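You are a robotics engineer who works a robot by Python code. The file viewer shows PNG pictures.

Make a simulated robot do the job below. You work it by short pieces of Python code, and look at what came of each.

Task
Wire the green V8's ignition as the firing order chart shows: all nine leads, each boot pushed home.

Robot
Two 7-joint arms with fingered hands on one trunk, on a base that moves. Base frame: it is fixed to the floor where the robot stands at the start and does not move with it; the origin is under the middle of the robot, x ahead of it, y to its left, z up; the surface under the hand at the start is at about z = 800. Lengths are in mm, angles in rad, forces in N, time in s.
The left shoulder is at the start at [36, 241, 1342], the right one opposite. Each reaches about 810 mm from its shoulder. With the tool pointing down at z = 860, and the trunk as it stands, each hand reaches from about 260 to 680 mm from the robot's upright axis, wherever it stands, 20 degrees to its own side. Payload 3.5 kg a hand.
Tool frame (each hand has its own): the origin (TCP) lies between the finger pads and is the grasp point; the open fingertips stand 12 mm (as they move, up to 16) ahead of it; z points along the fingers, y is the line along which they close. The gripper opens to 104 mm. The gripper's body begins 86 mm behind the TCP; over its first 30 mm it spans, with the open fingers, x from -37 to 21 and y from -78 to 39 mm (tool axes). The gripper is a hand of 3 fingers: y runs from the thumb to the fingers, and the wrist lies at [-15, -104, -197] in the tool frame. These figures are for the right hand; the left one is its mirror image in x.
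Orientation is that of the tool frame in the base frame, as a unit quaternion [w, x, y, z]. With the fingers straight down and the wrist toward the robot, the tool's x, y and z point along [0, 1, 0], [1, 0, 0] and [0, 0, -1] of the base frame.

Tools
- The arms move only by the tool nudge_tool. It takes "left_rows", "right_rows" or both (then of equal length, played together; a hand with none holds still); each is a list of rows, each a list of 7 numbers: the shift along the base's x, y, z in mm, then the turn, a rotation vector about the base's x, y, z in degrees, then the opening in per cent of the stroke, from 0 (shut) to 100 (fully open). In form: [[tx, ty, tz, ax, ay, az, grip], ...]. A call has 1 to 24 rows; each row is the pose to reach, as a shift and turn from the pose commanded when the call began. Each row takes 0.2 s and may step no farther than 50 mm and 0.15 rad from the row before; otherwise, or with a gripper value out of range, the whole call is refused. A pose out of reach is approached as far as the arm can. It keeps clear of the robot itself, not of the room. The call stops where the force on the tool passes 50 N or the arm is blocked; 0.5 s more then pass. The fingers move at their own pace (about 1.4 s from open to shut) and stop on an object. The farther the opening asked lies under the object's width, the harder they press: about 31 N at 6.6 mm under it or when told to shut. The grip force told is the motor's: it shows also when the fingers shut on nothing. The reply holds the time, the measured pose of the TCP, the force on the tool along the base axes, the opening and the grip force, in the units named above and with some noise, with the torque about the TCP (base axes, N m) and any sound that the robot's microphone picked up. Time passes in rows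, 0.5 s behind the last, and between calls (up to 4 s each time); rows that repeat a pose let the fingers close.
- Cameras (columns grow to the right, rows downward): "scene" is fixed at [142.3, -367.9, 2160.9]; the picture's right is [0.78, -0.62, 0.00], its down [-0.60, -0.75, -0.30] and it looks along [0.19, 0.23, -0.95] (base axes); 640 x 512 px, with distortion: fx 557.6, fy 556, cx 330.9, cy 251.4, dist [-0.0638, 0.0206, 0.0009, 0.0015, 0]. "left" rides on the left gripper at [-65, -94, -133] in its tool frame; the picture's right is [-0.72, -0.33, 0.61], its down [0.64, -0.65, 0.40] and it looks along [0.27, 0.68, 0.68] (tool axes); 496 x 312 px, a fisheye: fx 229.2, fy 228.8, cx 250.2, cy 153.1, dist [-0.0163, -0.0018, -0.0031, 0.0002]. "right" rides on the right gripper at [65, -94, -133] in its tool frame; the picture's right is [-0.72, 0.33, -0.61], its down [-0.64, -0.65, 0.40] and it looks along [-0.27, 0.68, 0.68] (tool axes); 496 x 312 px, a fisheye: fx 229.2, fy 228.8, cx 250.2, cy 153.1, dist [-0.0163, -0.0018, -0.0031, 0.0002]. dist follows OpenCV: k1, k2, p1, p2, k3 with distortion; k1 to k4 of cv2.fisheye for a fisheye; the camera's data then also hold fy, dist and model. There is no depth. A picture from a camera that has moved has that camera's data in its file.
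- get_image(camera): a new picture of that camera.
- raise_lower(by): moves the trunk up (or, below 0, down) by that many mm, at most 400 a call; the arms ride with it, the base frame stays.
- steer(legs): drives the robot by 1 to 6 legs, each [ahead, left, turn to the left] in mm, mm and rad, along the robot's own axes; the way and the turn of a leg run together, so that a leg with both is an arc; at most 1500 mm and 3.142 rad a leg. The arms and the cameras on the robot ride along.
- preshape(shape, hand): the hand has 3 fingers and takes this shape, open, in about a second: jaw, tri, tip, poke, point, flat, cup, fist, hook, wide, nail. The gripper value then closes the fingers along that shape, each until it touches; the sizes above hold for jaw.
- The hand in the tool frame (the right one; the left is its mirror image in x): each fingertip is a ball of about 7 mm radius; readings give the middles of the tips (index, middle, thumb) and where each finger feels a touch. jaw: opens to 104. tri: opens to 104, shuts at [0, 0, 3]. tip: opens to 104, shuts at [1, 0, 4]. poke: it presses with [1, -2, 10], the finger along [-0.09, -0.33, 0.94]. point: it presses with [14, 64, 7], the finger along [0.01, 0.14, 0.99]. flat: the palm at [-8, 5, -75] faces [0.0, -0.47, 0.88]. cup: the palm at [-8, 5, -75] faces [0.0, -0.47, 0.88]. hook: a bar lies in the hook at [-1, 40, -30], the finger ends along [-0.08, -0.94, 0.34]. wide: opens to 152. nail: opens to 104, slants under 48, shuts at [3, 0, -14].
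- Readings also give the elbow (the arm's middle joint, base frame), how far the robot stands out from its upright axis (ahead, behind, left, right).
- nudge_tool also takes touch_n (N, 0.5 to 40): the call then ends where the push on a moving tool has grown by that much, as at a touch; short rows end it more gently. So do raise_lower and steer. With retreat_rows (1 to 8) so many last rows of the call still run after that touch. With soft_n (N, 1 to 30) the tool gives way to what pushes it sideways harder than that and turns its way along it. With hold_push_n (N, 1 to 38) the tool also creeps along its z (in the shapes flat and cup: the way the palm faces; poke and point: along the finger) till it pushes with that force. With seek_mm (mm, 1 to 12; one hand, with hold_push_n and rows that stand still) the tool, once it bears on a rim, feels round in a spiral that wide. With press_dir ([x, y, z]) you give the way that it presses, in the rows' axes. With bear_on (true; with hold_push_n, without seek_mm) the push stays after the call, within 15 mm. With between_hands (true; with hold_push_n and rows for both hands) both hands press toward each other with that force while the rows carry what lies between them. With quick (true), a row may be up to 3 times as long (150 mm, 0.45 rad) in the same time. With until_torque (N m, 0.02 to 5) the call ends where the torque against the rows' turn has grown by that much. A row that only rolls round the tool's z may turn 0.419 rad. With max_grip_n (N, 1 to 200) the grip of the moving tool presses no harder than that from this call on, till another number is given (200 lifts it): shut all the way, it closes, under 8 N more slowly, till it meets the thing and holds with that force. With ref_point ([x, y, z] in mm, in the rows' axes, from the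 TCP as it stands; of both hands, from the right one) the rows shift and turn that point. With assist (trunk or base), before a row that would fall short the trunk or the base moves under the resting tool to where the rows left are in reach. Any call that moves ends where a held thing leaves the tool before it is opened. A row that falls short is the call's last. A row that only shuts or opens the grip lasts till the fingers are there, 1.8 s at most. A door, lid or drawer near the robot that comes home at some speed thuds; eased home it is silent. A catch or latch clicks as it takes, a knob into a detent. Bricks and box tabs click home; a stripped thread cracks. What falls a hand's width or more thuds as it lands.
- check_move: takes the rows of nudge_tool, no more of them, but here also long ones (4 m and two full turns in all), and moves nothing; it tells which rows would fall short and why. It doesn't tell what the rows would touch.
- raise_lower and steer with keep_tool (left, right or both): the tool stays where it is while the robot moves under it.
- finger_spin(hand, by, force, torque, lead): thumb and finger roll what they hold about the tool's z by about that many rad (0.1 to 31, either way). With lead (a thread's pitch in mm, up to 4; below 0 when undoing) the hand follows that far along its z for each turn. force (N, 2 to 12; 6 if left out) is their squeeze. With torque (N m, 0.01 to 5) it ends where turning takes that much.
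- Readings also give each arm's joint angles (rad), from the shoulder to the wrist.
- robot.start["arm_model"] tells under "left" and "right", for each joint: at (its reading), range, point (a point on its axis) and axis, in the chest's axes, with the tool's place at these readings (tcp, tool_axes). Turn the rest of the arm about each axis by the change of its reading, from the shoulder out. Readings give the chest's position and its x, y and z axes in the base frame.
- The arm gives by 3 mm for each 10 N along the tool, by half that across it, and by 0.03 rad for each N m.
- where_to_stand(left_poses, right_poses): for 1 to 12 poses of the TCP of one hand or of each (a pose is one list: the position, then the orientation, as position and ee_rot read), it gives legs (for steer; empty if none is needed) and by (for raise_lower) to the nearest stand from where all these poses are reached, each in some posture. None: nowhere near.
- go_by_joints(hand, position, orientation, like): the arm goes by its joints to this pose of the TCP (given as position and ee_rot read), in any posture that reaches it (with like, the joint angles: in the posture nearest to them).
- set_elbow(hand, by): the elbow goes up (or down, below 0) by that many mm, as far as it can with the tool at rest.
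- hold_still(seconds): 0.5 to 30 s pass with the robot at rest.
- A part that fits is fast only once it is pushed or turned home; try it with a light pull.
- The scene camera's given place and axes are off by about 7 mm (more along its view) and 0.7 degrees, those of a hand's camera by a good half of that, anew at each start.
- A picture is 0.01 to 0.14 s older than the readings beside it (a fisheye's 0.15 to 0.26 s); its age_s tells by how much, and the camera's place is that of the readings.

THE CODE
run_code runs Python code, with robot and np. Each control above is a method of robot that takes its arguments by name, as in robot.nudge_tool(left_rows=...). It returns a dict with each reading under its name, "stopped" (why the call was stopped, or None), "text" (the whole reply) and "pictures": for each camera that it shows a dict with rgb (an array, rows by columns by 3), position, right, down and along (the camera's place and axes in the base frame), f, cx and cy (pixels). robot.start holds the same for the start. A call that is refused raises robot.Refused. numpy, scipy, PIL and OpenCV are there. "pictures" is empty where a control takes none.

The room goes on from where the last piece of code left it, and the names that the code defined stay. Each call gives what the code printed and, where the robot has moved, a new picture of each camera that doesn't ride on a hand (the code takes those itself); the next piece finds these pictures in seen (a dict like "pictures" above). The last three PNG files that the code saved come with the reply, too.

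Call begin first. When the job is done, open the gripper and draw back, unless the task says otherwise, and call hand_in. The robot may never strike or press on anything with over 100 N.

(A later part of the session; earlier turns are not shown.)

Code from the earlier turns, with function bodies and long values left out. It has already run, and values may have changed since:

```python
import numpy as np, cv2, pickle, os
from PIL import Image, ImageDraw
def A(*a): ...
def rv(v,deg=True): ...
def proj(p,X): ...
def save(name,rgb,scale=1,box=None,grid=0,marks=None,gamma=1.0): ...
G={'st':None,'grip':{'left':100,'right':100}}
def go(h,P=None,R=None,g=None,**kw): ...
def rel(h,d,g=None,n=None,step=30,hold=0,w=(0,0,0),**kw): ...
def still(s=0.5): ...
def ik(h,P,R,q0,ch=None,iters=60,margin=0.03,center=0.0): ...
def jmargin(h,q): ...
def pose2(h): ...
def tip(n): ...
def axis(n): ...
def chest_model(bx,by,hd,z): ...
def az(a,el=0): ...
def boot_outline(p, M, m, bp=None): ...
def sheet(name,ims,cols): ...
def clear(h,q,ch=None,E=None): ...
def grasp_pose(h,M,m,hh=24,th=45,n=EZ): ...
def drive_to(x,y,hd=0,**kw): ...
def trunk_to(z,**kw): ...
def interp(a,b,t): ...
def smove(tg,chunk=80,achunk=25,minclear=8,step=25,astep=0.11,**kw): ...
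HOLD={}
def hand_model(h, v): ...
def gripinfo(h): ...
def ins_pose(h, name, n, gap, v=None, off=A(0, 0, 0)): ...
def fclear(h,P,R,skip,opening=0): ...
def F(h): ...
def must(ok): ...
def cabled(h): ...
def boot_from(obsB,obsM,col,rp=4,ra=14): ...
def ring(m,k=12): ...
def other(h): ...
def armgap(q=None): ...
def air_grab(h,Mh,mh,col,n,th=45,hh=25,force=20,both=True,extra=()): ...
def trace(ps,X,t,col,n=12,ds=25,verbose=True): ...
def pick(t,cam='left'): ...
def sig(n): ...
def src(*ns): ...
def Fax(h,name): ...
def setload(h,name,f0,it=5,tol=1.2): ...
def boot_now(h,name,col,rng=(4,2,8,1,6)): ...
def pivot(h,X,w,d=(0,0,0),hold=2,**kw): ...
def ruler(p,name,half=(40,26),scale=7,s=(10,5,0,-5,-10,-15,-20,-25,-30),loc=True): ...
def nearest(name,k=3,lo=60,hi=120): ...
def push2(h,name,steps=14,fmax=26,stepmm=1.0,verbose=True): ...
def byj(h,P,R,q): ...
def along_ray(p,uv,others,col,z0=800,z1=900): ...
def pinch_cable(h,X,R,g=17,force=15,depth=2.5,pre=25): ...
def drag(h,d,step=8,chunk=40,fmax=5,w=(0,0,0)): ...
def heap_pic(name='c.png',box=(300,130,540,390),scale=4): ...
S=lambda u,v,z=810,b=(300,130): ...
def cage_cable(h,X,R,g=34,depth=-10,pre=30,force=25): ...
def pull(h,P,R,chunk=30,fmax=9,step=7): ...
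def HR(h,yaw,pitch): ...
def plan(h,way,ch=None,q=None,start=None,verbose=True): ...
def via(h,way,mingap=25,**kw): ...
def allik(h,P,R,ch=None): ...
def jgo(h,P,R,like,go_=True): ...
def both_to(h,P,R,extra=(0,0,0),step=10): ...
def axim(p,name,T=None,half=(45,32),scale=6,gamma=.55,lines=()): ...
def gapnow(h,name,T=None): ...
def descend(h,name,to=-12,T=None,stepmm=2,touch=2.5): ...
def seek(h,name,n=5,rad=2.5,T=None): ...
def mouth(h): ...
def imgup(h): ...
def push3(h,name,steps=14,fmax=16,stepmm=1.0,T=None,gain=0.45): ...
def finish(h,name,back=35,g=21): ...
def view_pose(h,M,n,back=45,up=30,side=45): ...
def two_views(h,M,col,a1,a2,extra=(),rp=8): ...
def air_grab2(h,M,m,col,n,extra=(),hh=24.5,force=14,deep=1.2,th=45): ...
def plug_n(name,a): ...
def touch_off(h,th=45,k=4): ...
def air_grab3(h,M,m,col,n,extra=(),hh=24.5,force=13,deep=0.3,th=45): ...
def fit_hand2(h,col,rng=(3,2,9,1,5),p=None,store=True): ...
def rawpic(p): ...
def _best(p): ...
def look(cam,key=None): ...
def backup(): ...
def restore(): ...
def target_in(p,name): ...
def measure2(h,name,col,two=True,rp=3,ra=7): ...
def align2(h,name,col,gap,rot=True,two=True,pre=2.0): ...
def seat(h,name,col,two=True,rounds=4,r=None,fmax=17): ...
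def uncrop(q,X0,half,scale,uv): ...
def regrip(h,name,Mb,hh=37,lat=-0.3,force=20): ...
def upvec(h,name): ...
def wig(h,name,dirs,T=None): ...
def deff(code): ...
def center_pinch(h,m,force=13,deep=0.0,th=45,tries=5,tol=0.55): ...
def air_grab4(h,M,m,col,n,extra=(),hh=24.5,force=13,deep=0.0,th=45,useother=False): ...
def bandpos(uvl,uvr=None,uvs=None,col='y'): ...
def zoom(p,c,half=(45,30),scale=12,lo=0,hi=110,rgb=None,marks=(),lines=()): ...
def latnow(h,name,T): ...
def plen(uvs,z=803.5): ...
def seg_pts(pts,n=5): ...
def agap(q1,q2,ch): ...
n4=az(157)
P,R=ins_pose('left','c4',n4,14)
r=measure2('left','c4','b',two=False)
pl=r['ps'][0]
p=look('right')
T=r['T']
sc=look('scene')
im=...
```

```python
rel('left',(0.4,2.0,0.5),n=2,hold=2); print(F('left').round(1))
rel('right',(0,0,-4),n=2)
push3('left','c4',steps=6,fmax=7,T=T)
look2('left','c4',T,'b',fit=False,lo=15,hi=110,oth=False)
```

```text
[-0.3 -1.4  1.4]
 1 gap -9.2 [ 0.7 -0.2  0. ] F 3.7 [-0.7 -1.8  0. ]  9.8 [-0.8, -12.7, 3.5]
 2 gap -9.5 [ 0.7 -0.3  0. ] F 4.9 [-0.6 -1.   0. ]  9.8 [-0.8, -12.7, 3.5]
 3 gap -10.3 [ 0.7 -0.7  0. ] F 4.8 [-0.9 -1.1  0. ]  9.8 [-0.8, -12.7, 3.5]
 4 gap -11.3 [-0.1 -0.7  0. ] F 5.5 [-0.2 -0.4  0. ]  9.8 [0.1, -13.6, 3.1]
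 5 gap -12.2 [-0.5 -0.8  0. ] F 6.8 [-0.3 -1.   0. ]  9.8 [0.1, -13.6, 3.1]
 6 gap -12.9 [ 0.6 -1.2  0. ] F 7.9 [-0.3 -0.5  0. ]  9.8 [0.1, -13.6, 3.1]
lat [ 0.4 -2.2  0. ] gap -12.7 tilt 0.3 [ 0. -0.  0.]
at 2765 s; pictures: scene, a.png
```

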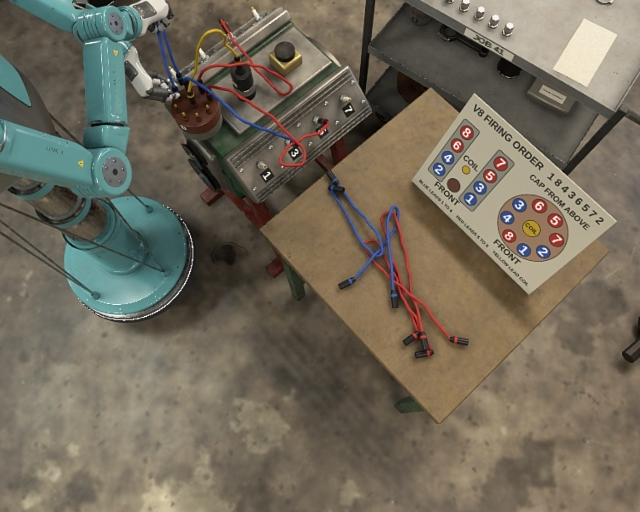

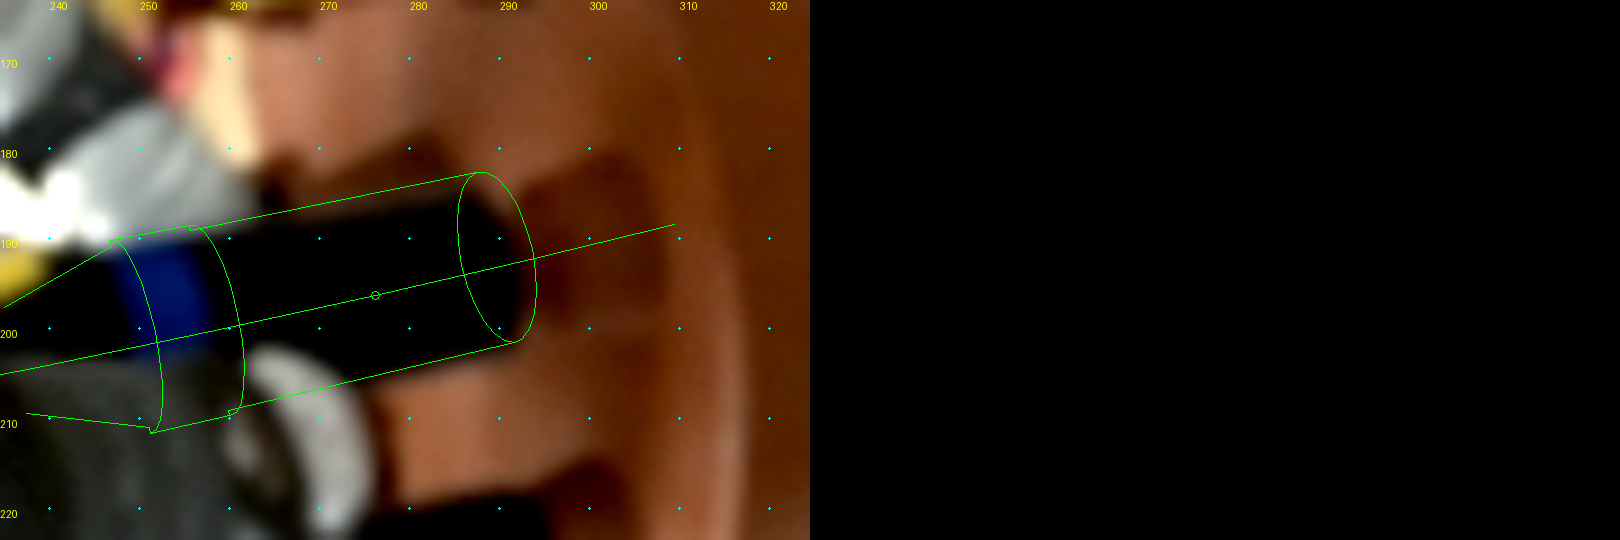

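```python
regrip2('left','c4','b',T,n4)
gripinfo('left'); print(touch_off('left',44))
look2('left','c4',T,'b',fit=False,lo=15,hi=110,oth=False)
```

```text
free boot: gap -11.8 lat [ 1.8 -2.   0. ] tilt 4.1 [-0.23  0.    0.11]
open [-0.1  0.5 -1.2]
6 left w 8.4 gf 6.1 tips [[-0.8, 11.5, 5.0], [9.2, -3.1, -51.9], [-0.1, -13.5, 3.0]] touch [[-1.1, 7.7, 4.0], None, [-0.4, -7.9, 2.8]]
20 left w 8.4 gf 20.1 tips [[-1.8, 11.6, 3.7], [8.3, -1.9, -57.5], [-1.6, -13.3, 2.8]] touch [[-1.9, 8.2, 3.9], None, [0.7, -7.8, 2.6]]
(-0.02, array([-0.02, -1.39,  0.  ]))
left w 8.4 gf 20.1 tips [[-1.8, 11.6, 3.7], [8.3, -1.9, -57.5], [-1.6, -13.3, 2.8]] touch [[-1.9, 8.2, 3.9], None, [0.7, -7.8, 2.6]]
(0.33798419067891133, 15.375)
lat [-0.4 -0.5  0. ] gap -11.1 tilt 0.3 [-0. -0.  0.]
at 2777 s; pictures: scene, a.png
```

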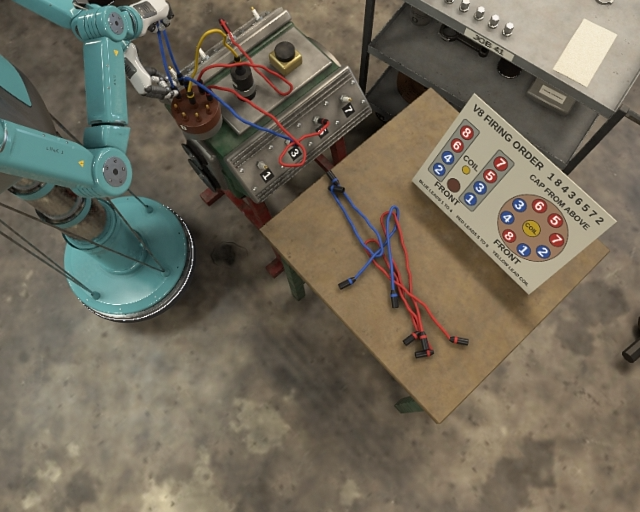

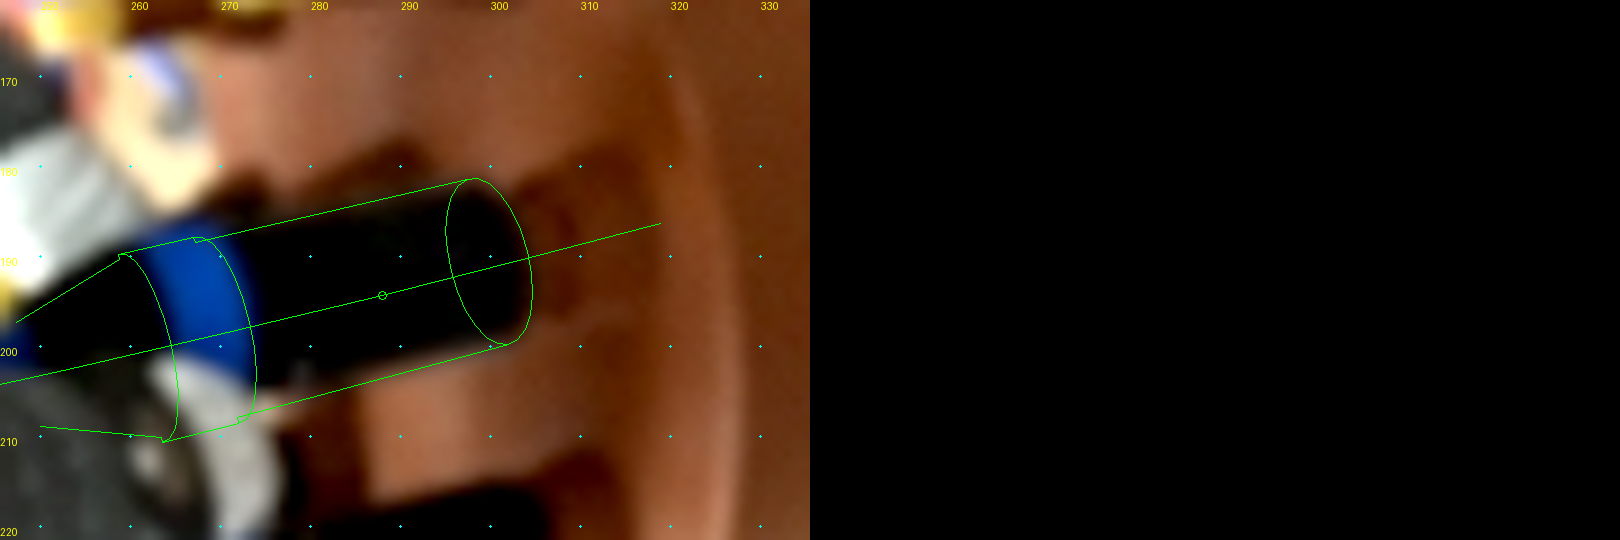

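```python
rel('right',(0,0,-4),n=2)
ok=drive_home('left','c4',T); print(ok)
if ok:
    finish2('left','c4',back=45,g=24)
    still(0.5); pl=look('left'); sheet('a.png',[ruler(pl,'c4',loc=False),ruler(pl,'c3',loc=False)],2); save('b.png',pl['rgb'],scale=2,gamma=0.8)
cabled('right'); print(F('right').round(1))
```

```text
gap -11.9 F 3.4 [ 0.1 -0.8  0. ]  gf 20
  gap -12.0 F 6.2 [-0.8 -0.4  0. ]  gf 20
  gap -11.9 F 6.5 [-0.1 -1.5  0. ]  gf 20
  gap -12.1 F 8.3 [-1.1 -0.9  0. ]  gf 20
  gap -11.6 F 8.5 [-0.8 -1.2  0. ]  gf 20
  gap -12.6 F 11.3 [-0.9 -0.5  0. ]  gf 21
  gap -13.5 F 11.6 [-0.7 -0.2  0. ]  gf 20
  gap -13.6 F 14.4 [-0.7 -0.2  0. ]  gf 20
  gap -16.2 F 13.8 [-0.5 -0.2  0. ] snap gf 20
True
home push 16.9
pull -0.3 
pull -0.4 
released None [-0.4  0.   0.5]
right tip spread 8.5 gf 14.8
[ 0.1  0.2 -0.6]
at 2800 s; pictures: scene, a.png, b.png
```

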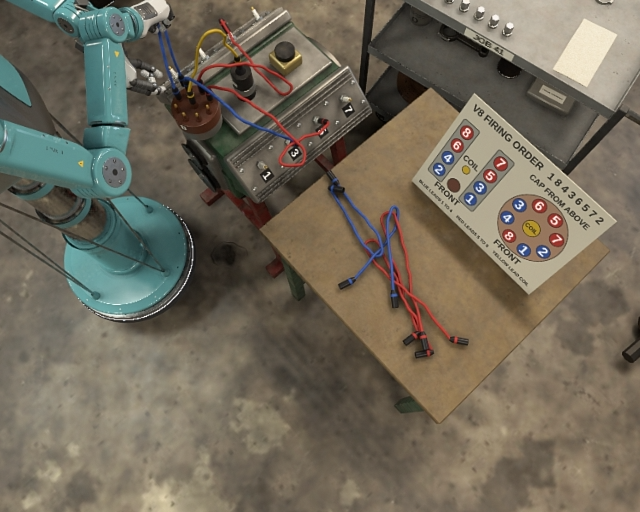

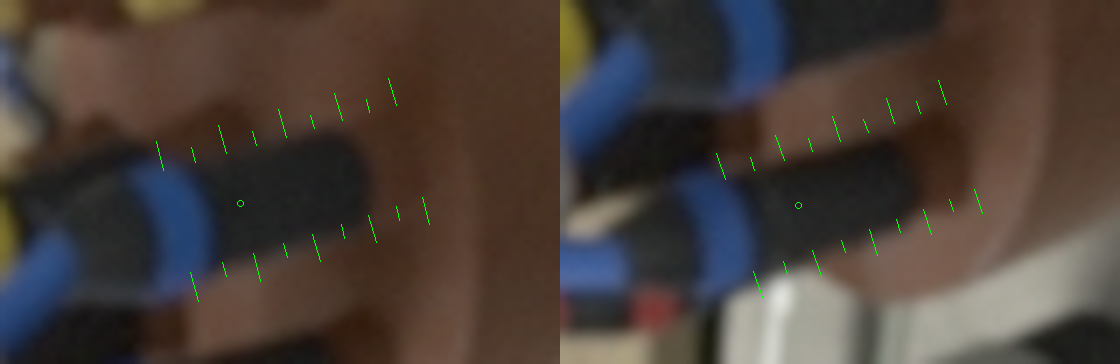

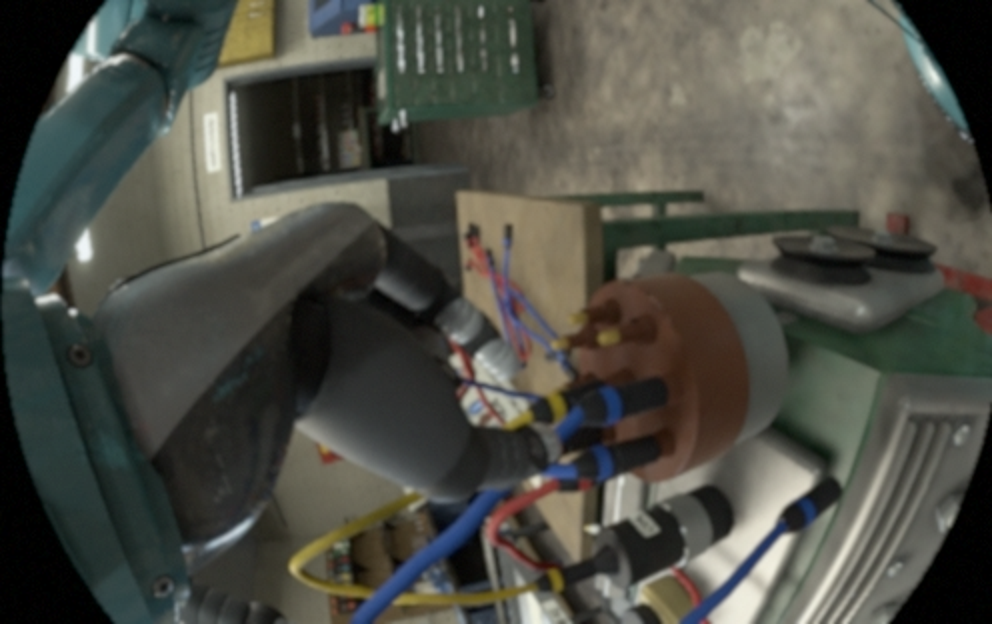

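```python
P0,R0=pose2('left'); go('left',P0-R0[:,2]*25+A(-10,0,0),None,g=30,step=15)
Ph,Rh_=pose2('right'); print(Ph)
go('right',A(350,558,1114),rv((14,0,0))@Rh_,step=5,astep=0.04,hold=2); print(F('right').round(1)); cabled('right')
P,R=grasp_pose('left',A(365,605,905),A(0,0,-1.),hh=27.5,th=44,n=az(178))
via('left',[(A(250,545,1020),interp((P,R0),(P,R),0.6)[1]),(P-R[:,2]*80+A(-8,0,-20),R)],step=15)
still(1.0); pl=look('left'); p=look('right'); sc=look('scene')
save('b.png',pl['rgb'],scale=2,gamma=0.8); save('c.png',p['rgb'],scale=2,gamma=0.8); save('a.png',sc['rgb'],scale=5,box=(110,0,270,130),gamma=0.8,grid=20)
```

```text
[ 356.31  543.63 1126.69]
[0.1 0.8 0.7]
right tip spread 8.5 gf 14.9
left path: margin 0.66 clear 116 armgap 94 [ 0.2  0.5 -1.   1.6  0.4 -0.4 -0.9]
at 2809 s; pictures: scene, b.png, c.png, a.png
```

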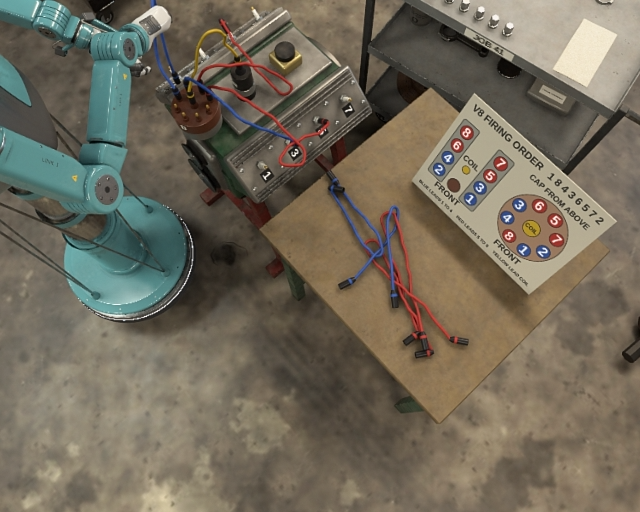

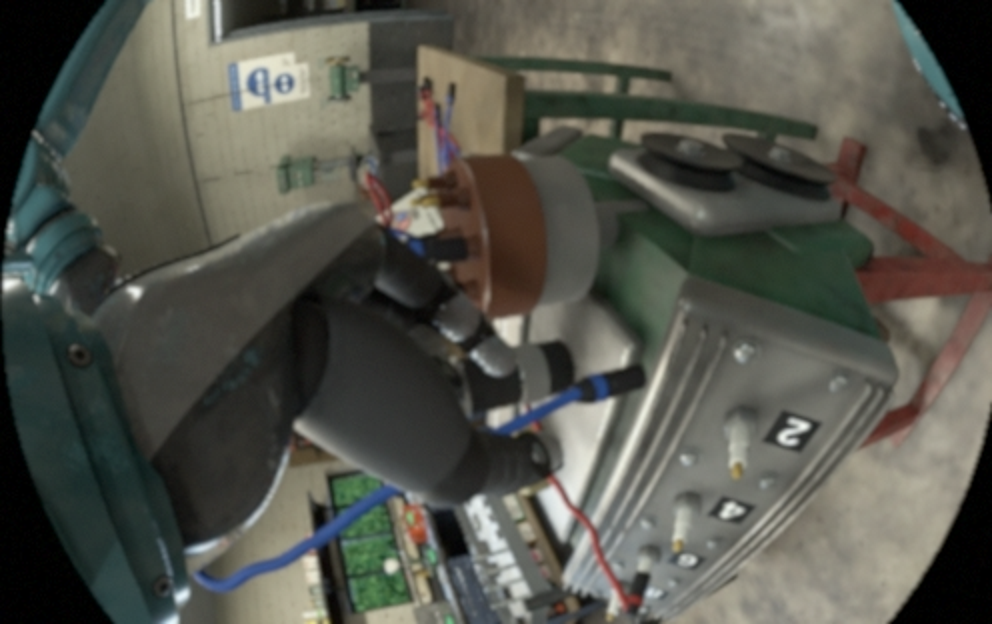

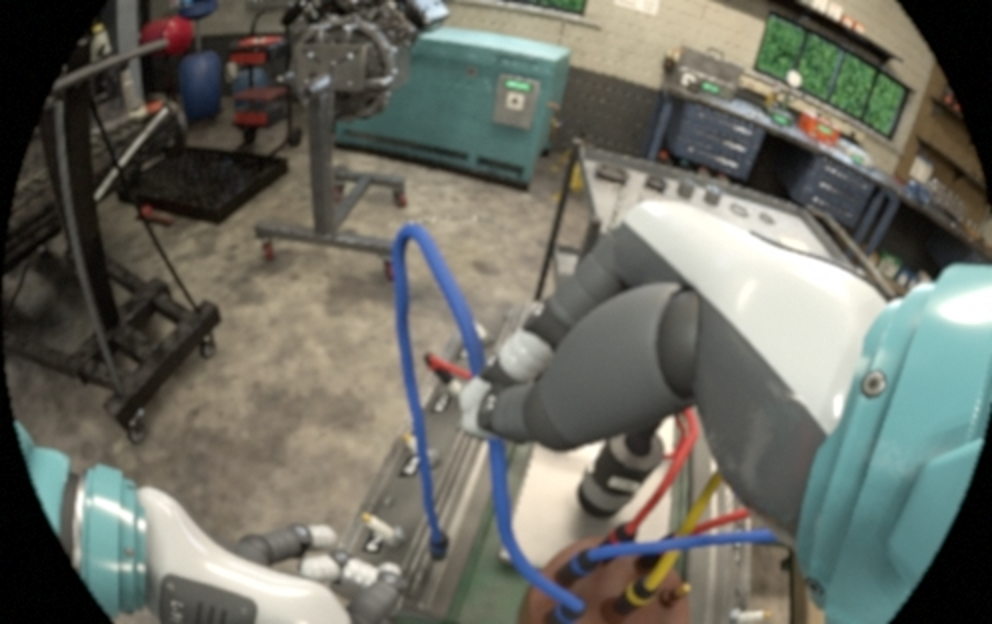

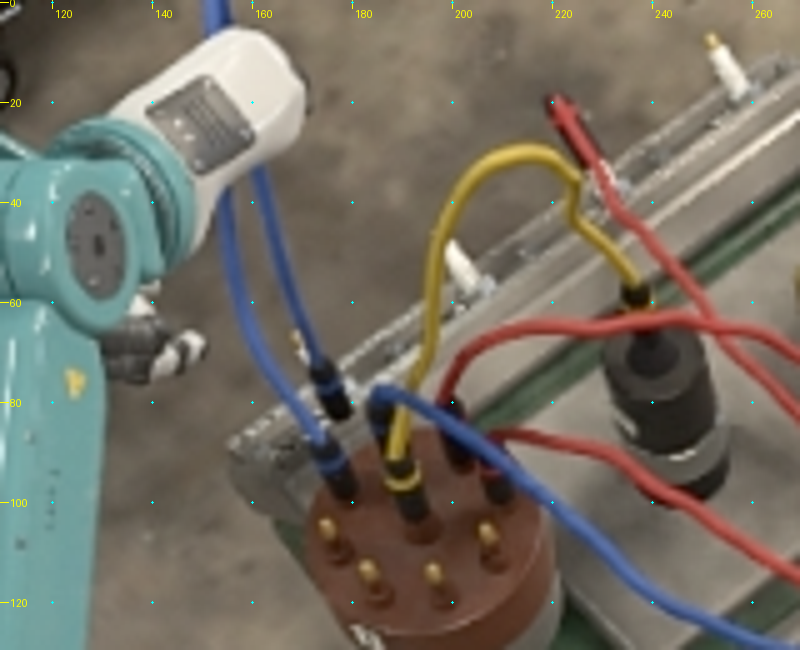

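```python
M,m,ps=hang_fit((300,193),(220,272),(175.5,77.5),'b')
P,R=grasp_pose('left',M,m,hh=28,th=44,n=az(178)); print(fclear('left',P,R,'none',opening=8),plan('left',[(P,R)]))
```

```text
band [360.4 573.8 899. ] 4.6
band [364.9 571.7 897.7] 4.6
mouth [358.4 572.5 871.9] [-0.02  0.03 -1.  ] 32.8
left path: margin 0.65 clear 30 armgap 152 [ 0.5  0.3 -1.3  1.   0.6 -0.1 -1. ]
(44.8, 'c4') (array([ 0.49,  0.25, -1.28,  1.02,  0.61, -0.11, -0.99]), np.float64(0.6518444893500609), 30, 152)
at 2811 s; pictures: scene, a.png
```

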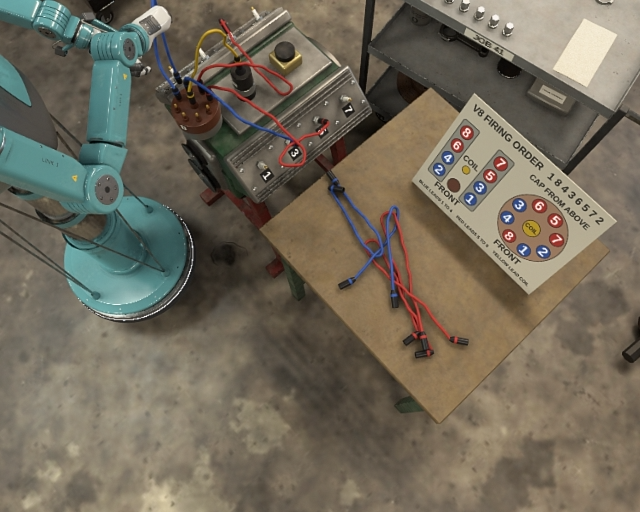

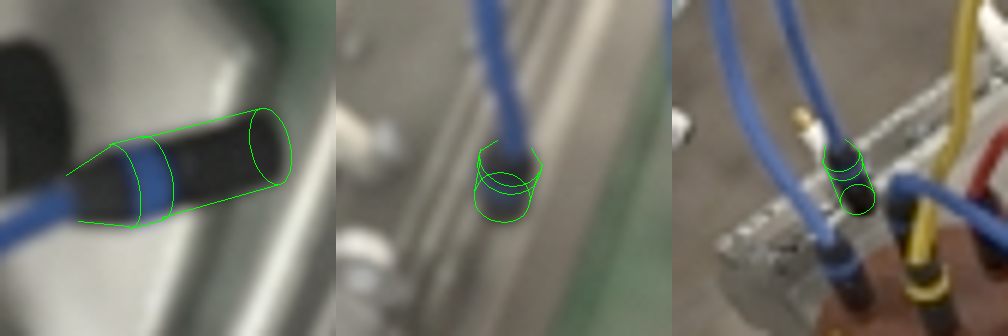

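```python
go('right',pose2('right')[0]+A(0,6,17),None,step=3,hold=2); print(F('right').round(1))
Bp=M+A(0,6,17+29)
M,m,ps=hang_fit(proj(pl,Bp)[0],proj(look('right'),Bp)[0],proj(sc,Bp)[0],'b',wait=3,n=3)
```

```text
off right 4.5 mm 0 deg
[-1.7 -3.9 -7.2]
band [357.3 579.5 916.1] 5.3
band [364.  578.4 916.8] 4.6
band [364.3 578.9 915.5] 5.0
mouth [360.6 575.5 884.4] [-0.02  0.01 -1.  ] 34.6
at 2818 s; pictures: scene, a.png
```

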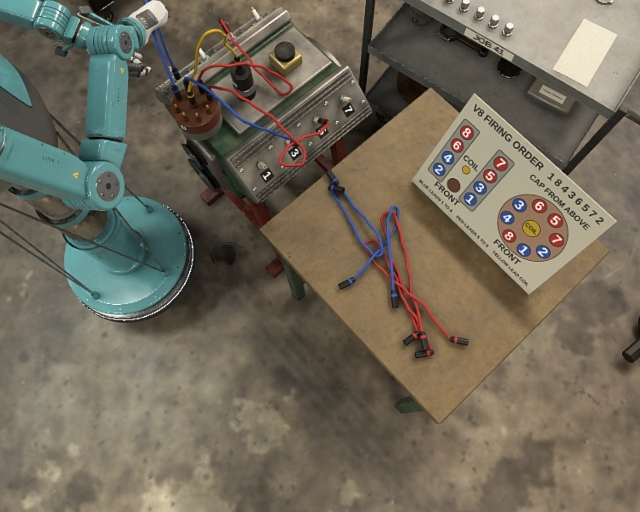

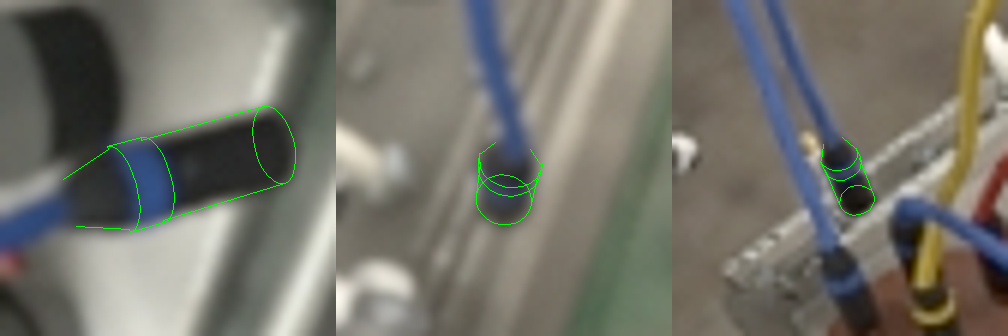

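```python
rel('right',(-1,-4,-6),n=2,hold=2); print(F('right').round(1)); cabled('right')
Bp=M+A(0,-2,29-3)
M,m,ps=hang_fit(proj(pl,Bp)[0],proj(look('right'),Bp)[0],proj(sc,Bp)[0],'b',wait=2.5,n=1)
n_=az(178)
air_grab4('left',M,m,'b',n_,extra=ps[:2],hh=28,force=11,th=44,top=0)
print(HOLD['left'],F('left').round(1),F('right').round(1)); cabled('right')
```

```text
[-0.3 -1.5 -3.2]
right tip spread 7.4 gf 14.8
band [363.  574.7 908.8] 4.3
mouth [358.8 574.2 881.6] [-0.03  0.02 -1.  ] 31.3
left path: margin 0.74 clear 54 armgap 159 [ 0.3  0.3 -1.1  1.3  0.5 -0.2 -1. ]
boot [361.7 573.4 881.6] (7.2, -88.7) score 34.7 in tool [29.  -2.7 40.8  1.   1.2]
4 left w 10.4 gf 3.6 tips [[-0.9, 11.0, 4.4], [9.1, -2.6, -52.2], [-0.1, -15.5, 3.3]] touch [[-2.1, 5.9, 2.9], None, [-0.6, -10.2, 2.9]]
  touch offset 1.23
4 left w 6.8 gf 3.9 tips [[-0.7, 13.9, 5.1], [8.3, -3.7, -52.0], [0.1, -14.0, 3.9]] touch [[0.4, 8.1, 4.3], None, [0.5, -8.1, 3.7]]
  touch offset -0.65
4 left w 11.4 gf 4.2 tips [[-0.9, 12.6, 4.2], [9.5, -4.4, -50.9], [0.0, -14.2, 3.1]] touch [[-1.3, 8.1, 3.8], None, [-0.1, -8.1, 3.0]]
  touch offset 0.54
8 left w 11.1 gf 7.7 tips [[-1.2, 12.6, 4.0], [9.2, -2.5, -56.9], [-1.1, -14.4, 2.8]] touch [[-0.6, 8.7, 3.9], None, [-0.9, -8.2, 2.6]]
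11 left w 8.8 gf 11.1 tips [[-1.2, 12.6, 4.0], [8.1, -2.2, -58.1], [-1.5, -13.0, 2.1]] touch [[-1.0, 8.2, 4.5], None, [-0.8, -7.9, 3.1]]
  full: offset 0.67 gf 11.2
left hold [28.5  0.1 40.7  0.2  0.8] gf 11.2
[28.55  0.11 40.72  0.18  0.85] [-0.1  0.  -0.2] [-0.1 -1.5 -2.1]
right tip spread 7.4 gf 15.6
at 2845 s; pictures: scene, a.png
```

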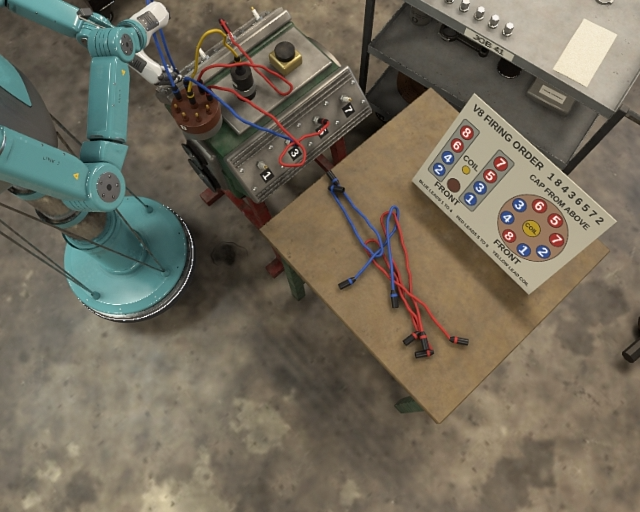

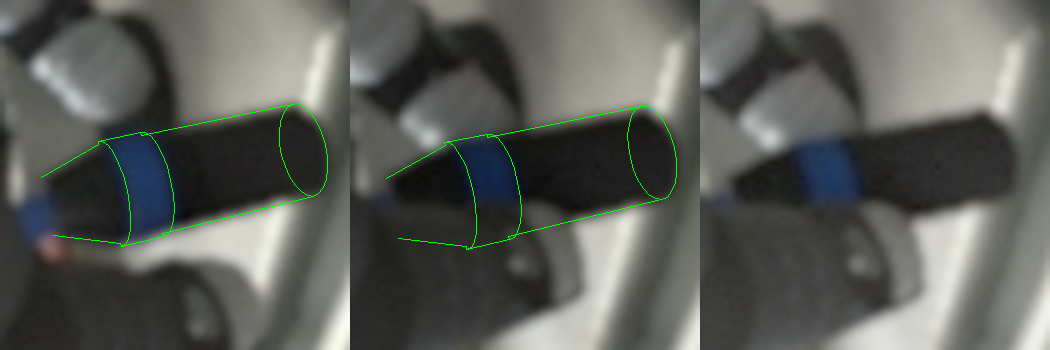

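```python
rel('left',(0,0,0),g=0,hold=1,max_grip_n=9)
print(axis('p4'),tip('p4'),plug_n('p4',12))
ql=A(G['st']['left_joint angles']); qr=A(G['st']['right_joint angles'])
n_=plug_n('p4',10)
Ph=A(403,560,1066); RhN=rv((0,0,-30))@rv((25,0,0))@HR('right',0,6)
for bx,by,z in [(-10,610,1360),(-30,610,1360),(-30,580,1360),(-10,650,1380),(-40,620,1330)]:
    ch=chest_model(bx,by,0,z); o_=[]
    for gap in (15,-18):
        P,R=ins_pose('left','p4',n_,gap); q,e,_=ik('left',P,R,A(0.6,0.3,-1.5,0.9,0.8,0.6,-0.4),ch=ch,iters=100,center=0.1)
        o_+=[round(e,1),round(float(np.min(jmargin('left',q))),2),min(clear('left',q,ch).values())]
    q2,e2,_=ik('right',Ph,RhN,qr,ch=ch,iters=100,center=0.1)
    q3,e3,_=ik('right',*pose2('right'),qr,ch=ch,iters=100,center=0.1)
    q4,e4,_=ik('left',*pose2('left'),ql,ch=ch,iters=100,center=0.1)
    print(bx,by,z,o_,q.round(1),'| holder',round(e2,1),np.min(jmargin('right',q2)).round(2),agap(q,q2,ch),'| now',round(e3,1),np.min(jmargin('right',q3)).round(2),round(e4,1),np.min(jmargin('left',q4)).round(2))
```

```text
[-0.05  0.71  0.71] [466.78 654.04 846.3 ] [-0.98 -0.18  0.11]
-10 610 1360 [np.float64(0.0), 0.93, 92, np.float64(0.0), 0.8, 64] [ 0.5  0.4 -1.4  0.9  0.6  0.7 -0.2] | holder 0.0 0.3 (217, 'palm', 'palm') | now 4.5 0.03 0.0 0.67
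-30 610 1360 [np.float64(0.0), 0.89, 92, np.float64(0.0), 0.75, 64] [ 0.6  0.4 -1.4  0.8  0.5  0.7 -0.2] | holder 0.0 0.37 (217, 'palm', 'palm') | now 0.0 0.07 0.0 0.67
-30 580 1360 [np.float64(0.0), 0.94, 92, np.float64(0.0), 0.79, 64] [ 0.6  0.4 -1.4  0.8  0.5  0.8 -0.1] | holder 0.0 0.34 (217, 'palm', 'palm') | now 0.0 0.11 0.0 0.69
-10 650 1380 [np.float64(0.0), 0.78, 92, np.float64(0.0), 0.63, 64] [ 0.5  0.2 -1.4  0.7  0.5  0.8 -0.2] | holder 0.0 0.27 (217, 'palm', 'palm') | now 2.6 0.03 0.0 0.56
-40 620 1330 [np.float64(0.0), 0.94, 92, np.float64(0.0), 0.82, 64] [ 0.6  0.4 -1.4  1.   0.6  0.6 -0.2] | holder 0.0 0.29 (217, 'palm', 'palm') | now 0.0 0.05 0.0 0.65
at 2846 s; pictures: scene
```

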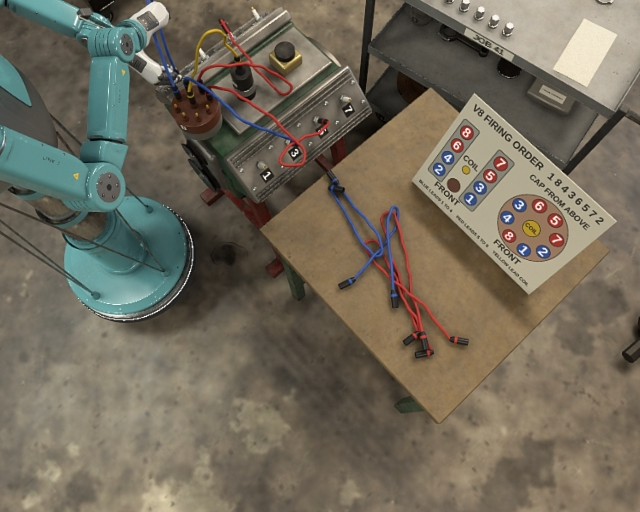

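```python
trunk_to(1400,keep_tool='both'); print(F('left').round(1),F('right').round(1))
Pi,Ri=ins_pose('left','p4',n_,14)
P0,R0=pose2('left'); Ph0,Rh0=pose2('right')
Lw=[(A(372,625,935),interp((P0,R0),(P0,Ri),0.5)[1]),(A(400,683,905),Ri)]
Rw=[(A(378,560,1090),interp((Ph0,Rh0),(Ph,RhN),0.5)[1]),(Ph,RhN)]
print(plan('left',Lw),plan('right',Rw))
must(smove({'left':Lw[0],'right':Rw[0]},step=8,astep=0.06)); print(F('left').round(1),F('right').round(1)); gripinfo('left')
must(smove({'left':Lw[1],'right':Rw[1]},step=8,astep=0.06)); print(F('left').round(1),F('right').round(1)); gripinfo('left'); cabled('right')
still(0.5); pl=look('left'); p=look('right')
save('b.png',pl['rgb'],scale=2,gamma=0.8); save('c.png',p['rgb'],scale=2,gamma=0.8)
```

```text
[-0.2 -0.4  0.4] [-0.4 -1.6 -2.8]
left path: margin 0.81 clear 73 armgap 162 [ 0.7  0.5 -1.7  0.8  0.8  0.9 -0.2]
right path: margin 0.36 clear 146 armgap 85 [ 0.4 -0.  -0.8  1.7 -0.4 -1.5  1.5]
(array([ 0.71,  0.51, -1.73,  0.85,  0.82,  0.91, -0.17]), np.float64(0.8106334196093992), 73, 162) (array([ 0.43, -0.04, -0.81,  1.72, -0.4 , -1.5 ,  1.48]), np.float64(0.362188747728169), 146, 85)
[-0.5 -0.4  0.2] [0.8 0.6 0.6]
left w 8.5 gf 8.7 tips [[-1.4, 11.9, 6.1], [8.1, -2.2, -58.1], [0.2, -13.1, 3.1]] touch [[-0.4, 8.9, 3.9], None, [-0.5, -8.0, 3.1]]
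[-0.3 -0.4 -1. ] [ 0.6  0.7 -0.4]
left w 9.4 gf 8.3 tips [[-1.3, 12.7, 4.6], [8.1, -2.2, -58.1], [0.2, -13.1, 3.1]] touch [[-0.8, 8.5, 4.0], None, [-0.8, -7.9, 3.9]]
right tip spread 8.1 gf 15.2
at 2854 s; pictures: scene, b.png, c.png
```

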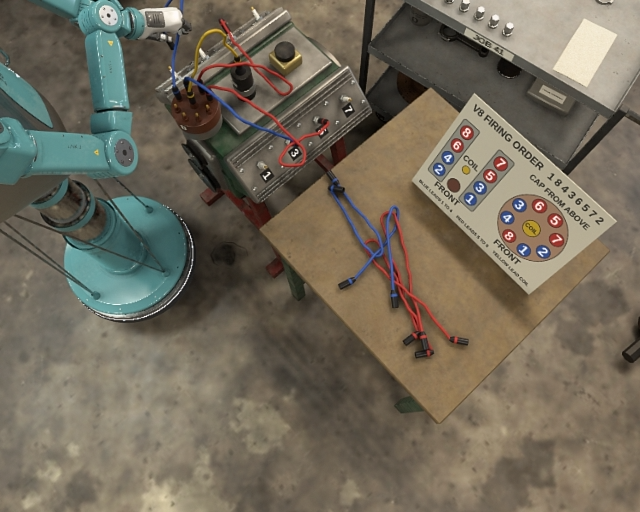

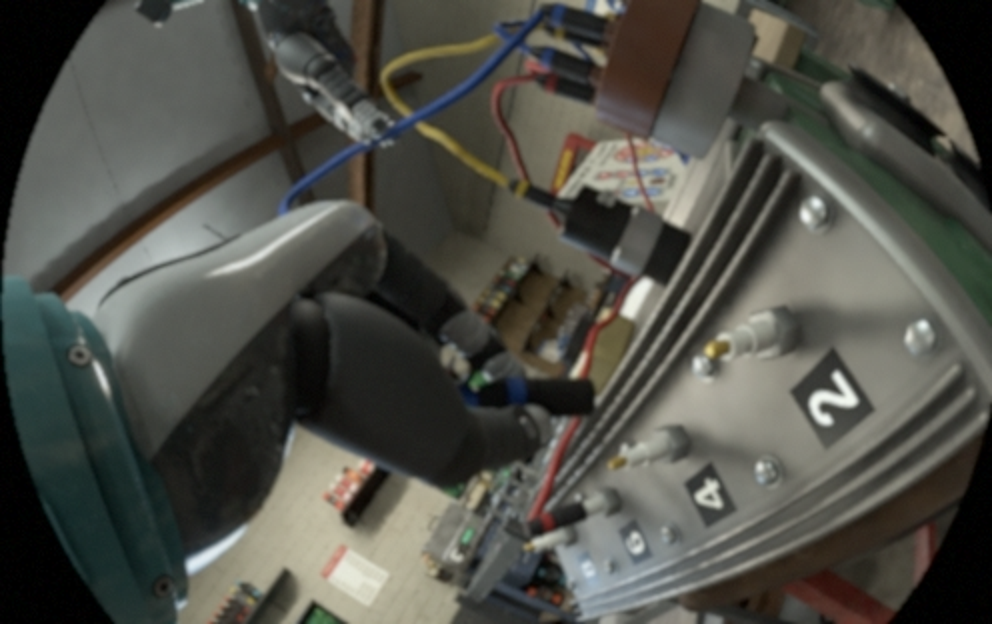

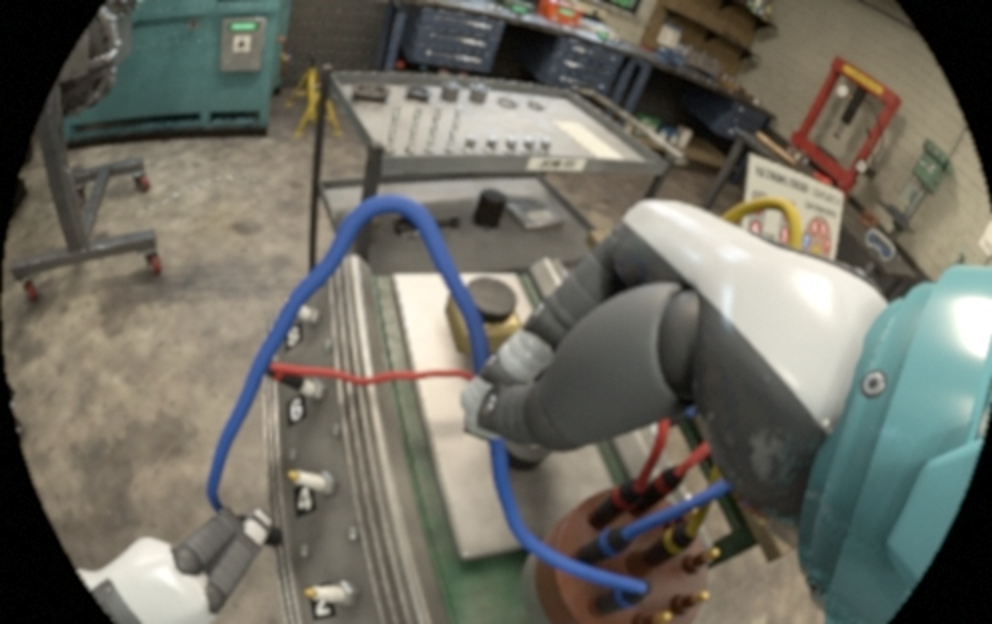

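```python
drive_to(-45,595,0,keep_tool='both'); trunk_to(1360,keep_tool='both'); print(F('left').round(1),F('right').round(1))
go('left',Pi+A(-20,4,5),Ri,step=8,touch_n=6)
go('left',Pi,Ri,step=6,touch_n=5,hold=1)
gripinfo('left'); print(F('left').round(1),F('right').round(1))
H_prev=HOLD['left'].copy()
r=measure2('left','p4','b',two=True)
sheet('a.png',r['ims'],2); T=r['T']; print(T-tip('p4'))
```

```text
[ 0.2 -0.4 -0.3] [0.8 0.2 0.7]
left w 9.5 gf 8.6 tips [[-1.3, 12.7, 4.6], [8.1, -2.2, -58.1], [1.2, -12.6, 2.8]] touch [[0.0, 8.6, 4.2], None, [0.5, -7.9, 3.9]]
[-0.1  0.1 -0.2] [0.7 1.2 0.3]
hold [ 31.7   0.3  40.   -0.2 -13. ] score 20 | lat [-1.8  5.  -5.1] gap 11.9 tilt 13.8 [(2, True), (4, True)] sin 1.00 [-0.6 -0.6 -0.5]
[ 1.01 -0.1  -0.53]
at 2868 s; pictures: scene, a.png
```

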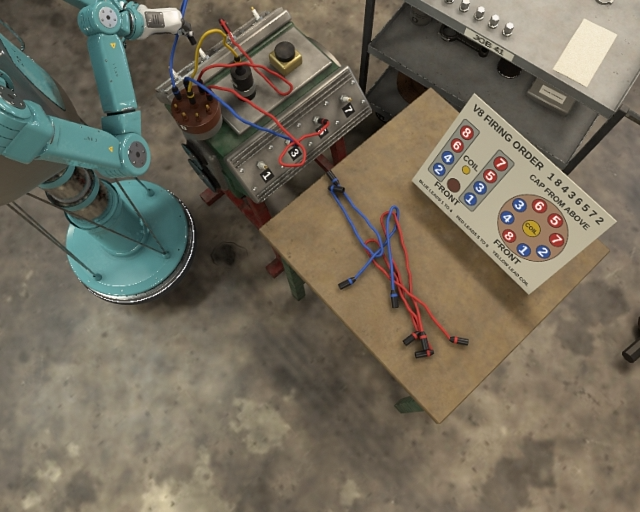

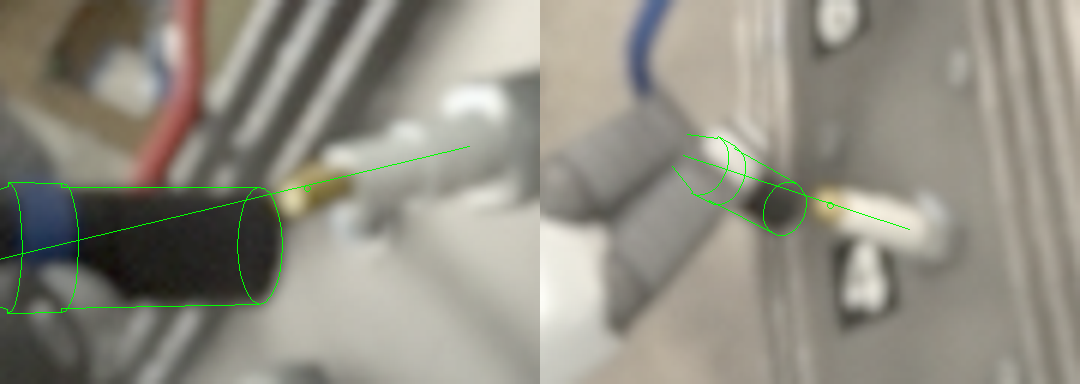

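```python
put_over('left','p4',T,9,rot=0.9)
r=measure2('left','p4','b',two=True); gripinfo('left')
sheet('a.png',r['ims'],2); T=r['T']
```

```text
turn [-12.5  -1.3   0.5] shift [ 1.3 -6.8  2.7]
hold [ 31.4   0.4  40.4  -0.8 -13.1] score 21 | lat [-1.   0.9 -0.9] gap 9.7 tilt 1.2 [(2, True), (4, True)] sin 1.00 [-0.8  0.6 -0.2]
left w 9.5 gf 8.8 tips [[-1.3, 12.7, 4.6], [8.1, -2.2, -58.1], [1.2, -12.6, 2.8]] touch [[0.0, 9.4, 3.7], None, [-0.4, -8.7, 3.7]]
at 2871 s; pictures: scene, a.png
```

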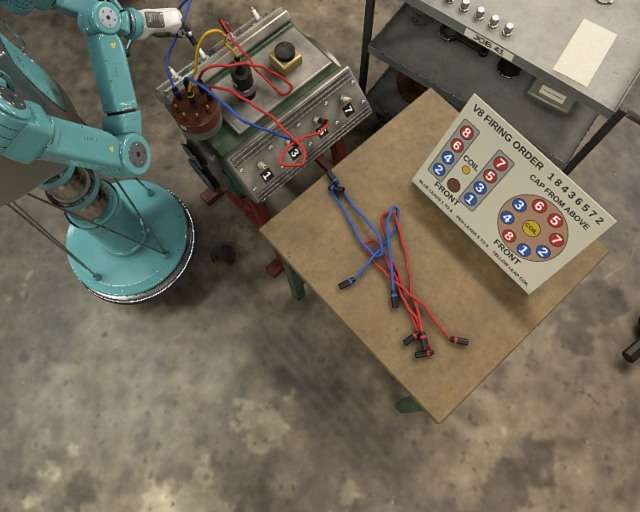

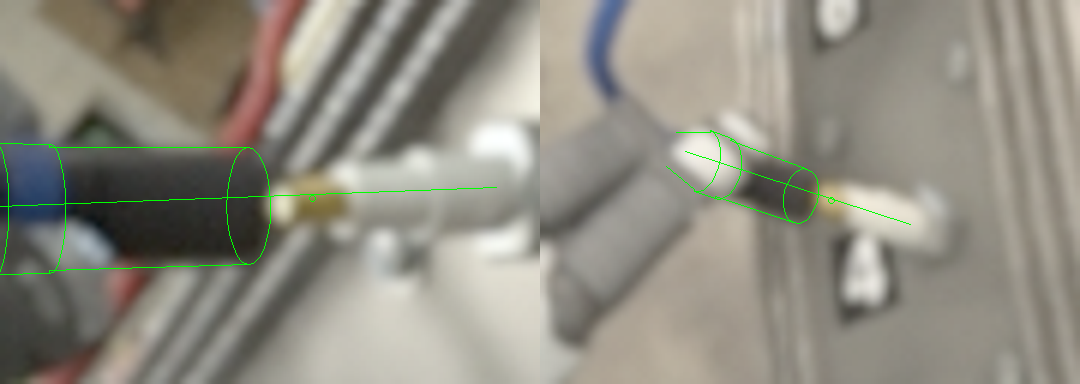

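```python
put_over('left','p4',T,6,rot=1.0)
descend('left','p4',to=-12,T=T)
gripinfo('left'); print(F('left').round(1),F('right').round(1))
r=measure2('left','p4','b',two=True); sheet('a.png',r['ims'],2)
```

```text
turn [-1.2 -0.2  0.2] shift [-0.1 -2.8 -2.2]
  gap -0.9 F 0.3 [-0.5  1.3 -1.3]
  gap -2.3 F 0.9 [ 0.7  0.9 -0.9]
  gap -2.0 F -0.9 [ 1.   0.9 -0.9]
  gap -2.4 F -0.2 [ 0.4  1.1 -1.1]
  gap -5.1 F 0.8 [ 0.3  1.5 -1.5]
  gap -5.9 F 0.8 [ 0.4  1.3 -1.2]
  gap -6.6 F 1.5 [ 0.5  1.4 -1.4]
  gap -6.6 F 1.7 [ 0.5  1.1 -1. ]
  gap -8.3 F 2.0 [ 0.6  1.3 -1.2]
  gap -8.5 F 2.7 [-0.   0.8 -0.8]
descend ends at gap -8.5
left w 9.6 gf 8.7 tips [[-0.7, 12.0, 5.6], [8.1, -2.2, -58.1], [3.1, -13.6, 2.2]] touch [[1.0, 8.1, 3.0], None, [2.0, -9.3, 3.7]]
[-0.1  2.8  1.1] [1.  1.3 0.4]
hold [ 29.3  -1.6  27.5  -2.6 -23.2] score 15 | lat [-3.   0.4 -0.6] gap -6.5 tilt 16.1 [(2, False), (3, False)] sin 1.00 [-1.   1.4 -0.2]
at 2904 s; pictures: scene, a.png
```

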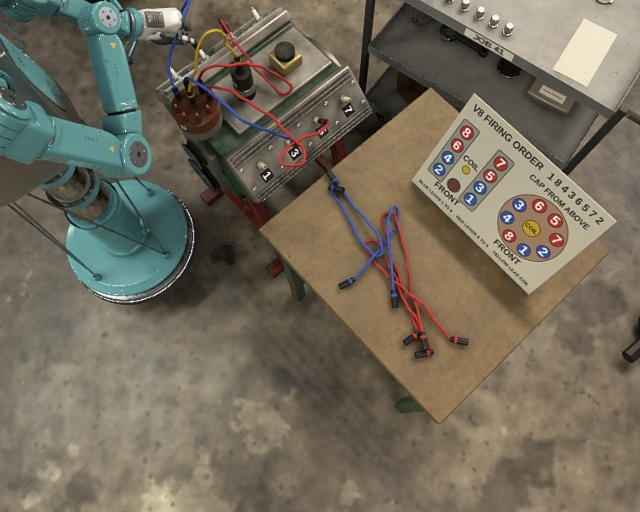

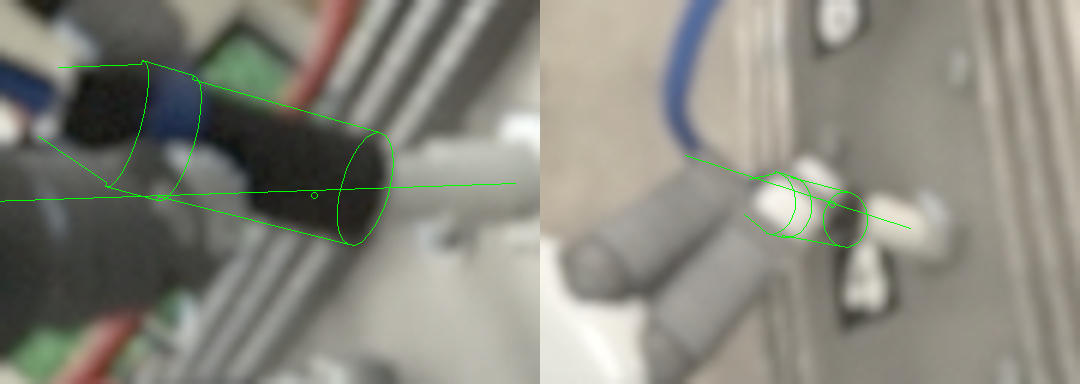

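```python
deff('''
def pinch_lat(h,name,T):
    P,R=pose2(h); tp=A(G['st'][h+'_fingertips']); c=P+R@((tp[0]+tp[2])/2); ax=axis(name); d=c-T
    return d-ax*(d@ax), d@ax
def recentre(h,name,T,n=2,tol=0.8,back=0.0):
    for i in range(n):
        lat,g=pinch_lat(h,name,T); print('  pinch lat',lat.round(1),'along %.1f'%g,F(h).round(1))
        if np.linalg.norm(lat)<tol: break
        rel(h,-lat+axis(name)*(back if i==0 else 0),n=max(2,int(np.linalg.norm(lat)/2)),hold=2)
    lat,g=pinch_lat(h,name,T); print('  pinch lat',lat.round(1),'along %.1f'%g,F(h).round(1))
''')
recentre('left','p4',T,n=2,back=0.5)
gripinfo('left')
r=measure2('left','p4','b',two=True); sheet('a.png',r['ims'],2)
```

```text
pinch lat [-8.  -5.9  5.3] along 23.4 [-0.   2.5  1. ]
  pinch lat [-8.1 -5.9  5.4] along 23.3 [-0.1  2.4  0.5]
  pinch lat [-8.5 -6.   5.4] along 22.9 [-0.8  2.2 -2. ]
left w 9.6 gf 9.3 tips [[-0.7, 12.0, 5.6], [8.1, -2.2, -58.1], [3.1, -13.6, 2.2]] touch [[1.2, 8.4, 5.2], None, [2.2, -9.1, 4.1]]
hold [ 29.3  -1.5  28.9  -2.8 -23.2] score 17 | lat [-3.3  0.4 -0.6] gap -6.9 tilt 15.2 [(2, False), (3, False)] sin 1.00 [-1.   1.7 -0.1]
at 2905 s; pictures: scene, a.png
```

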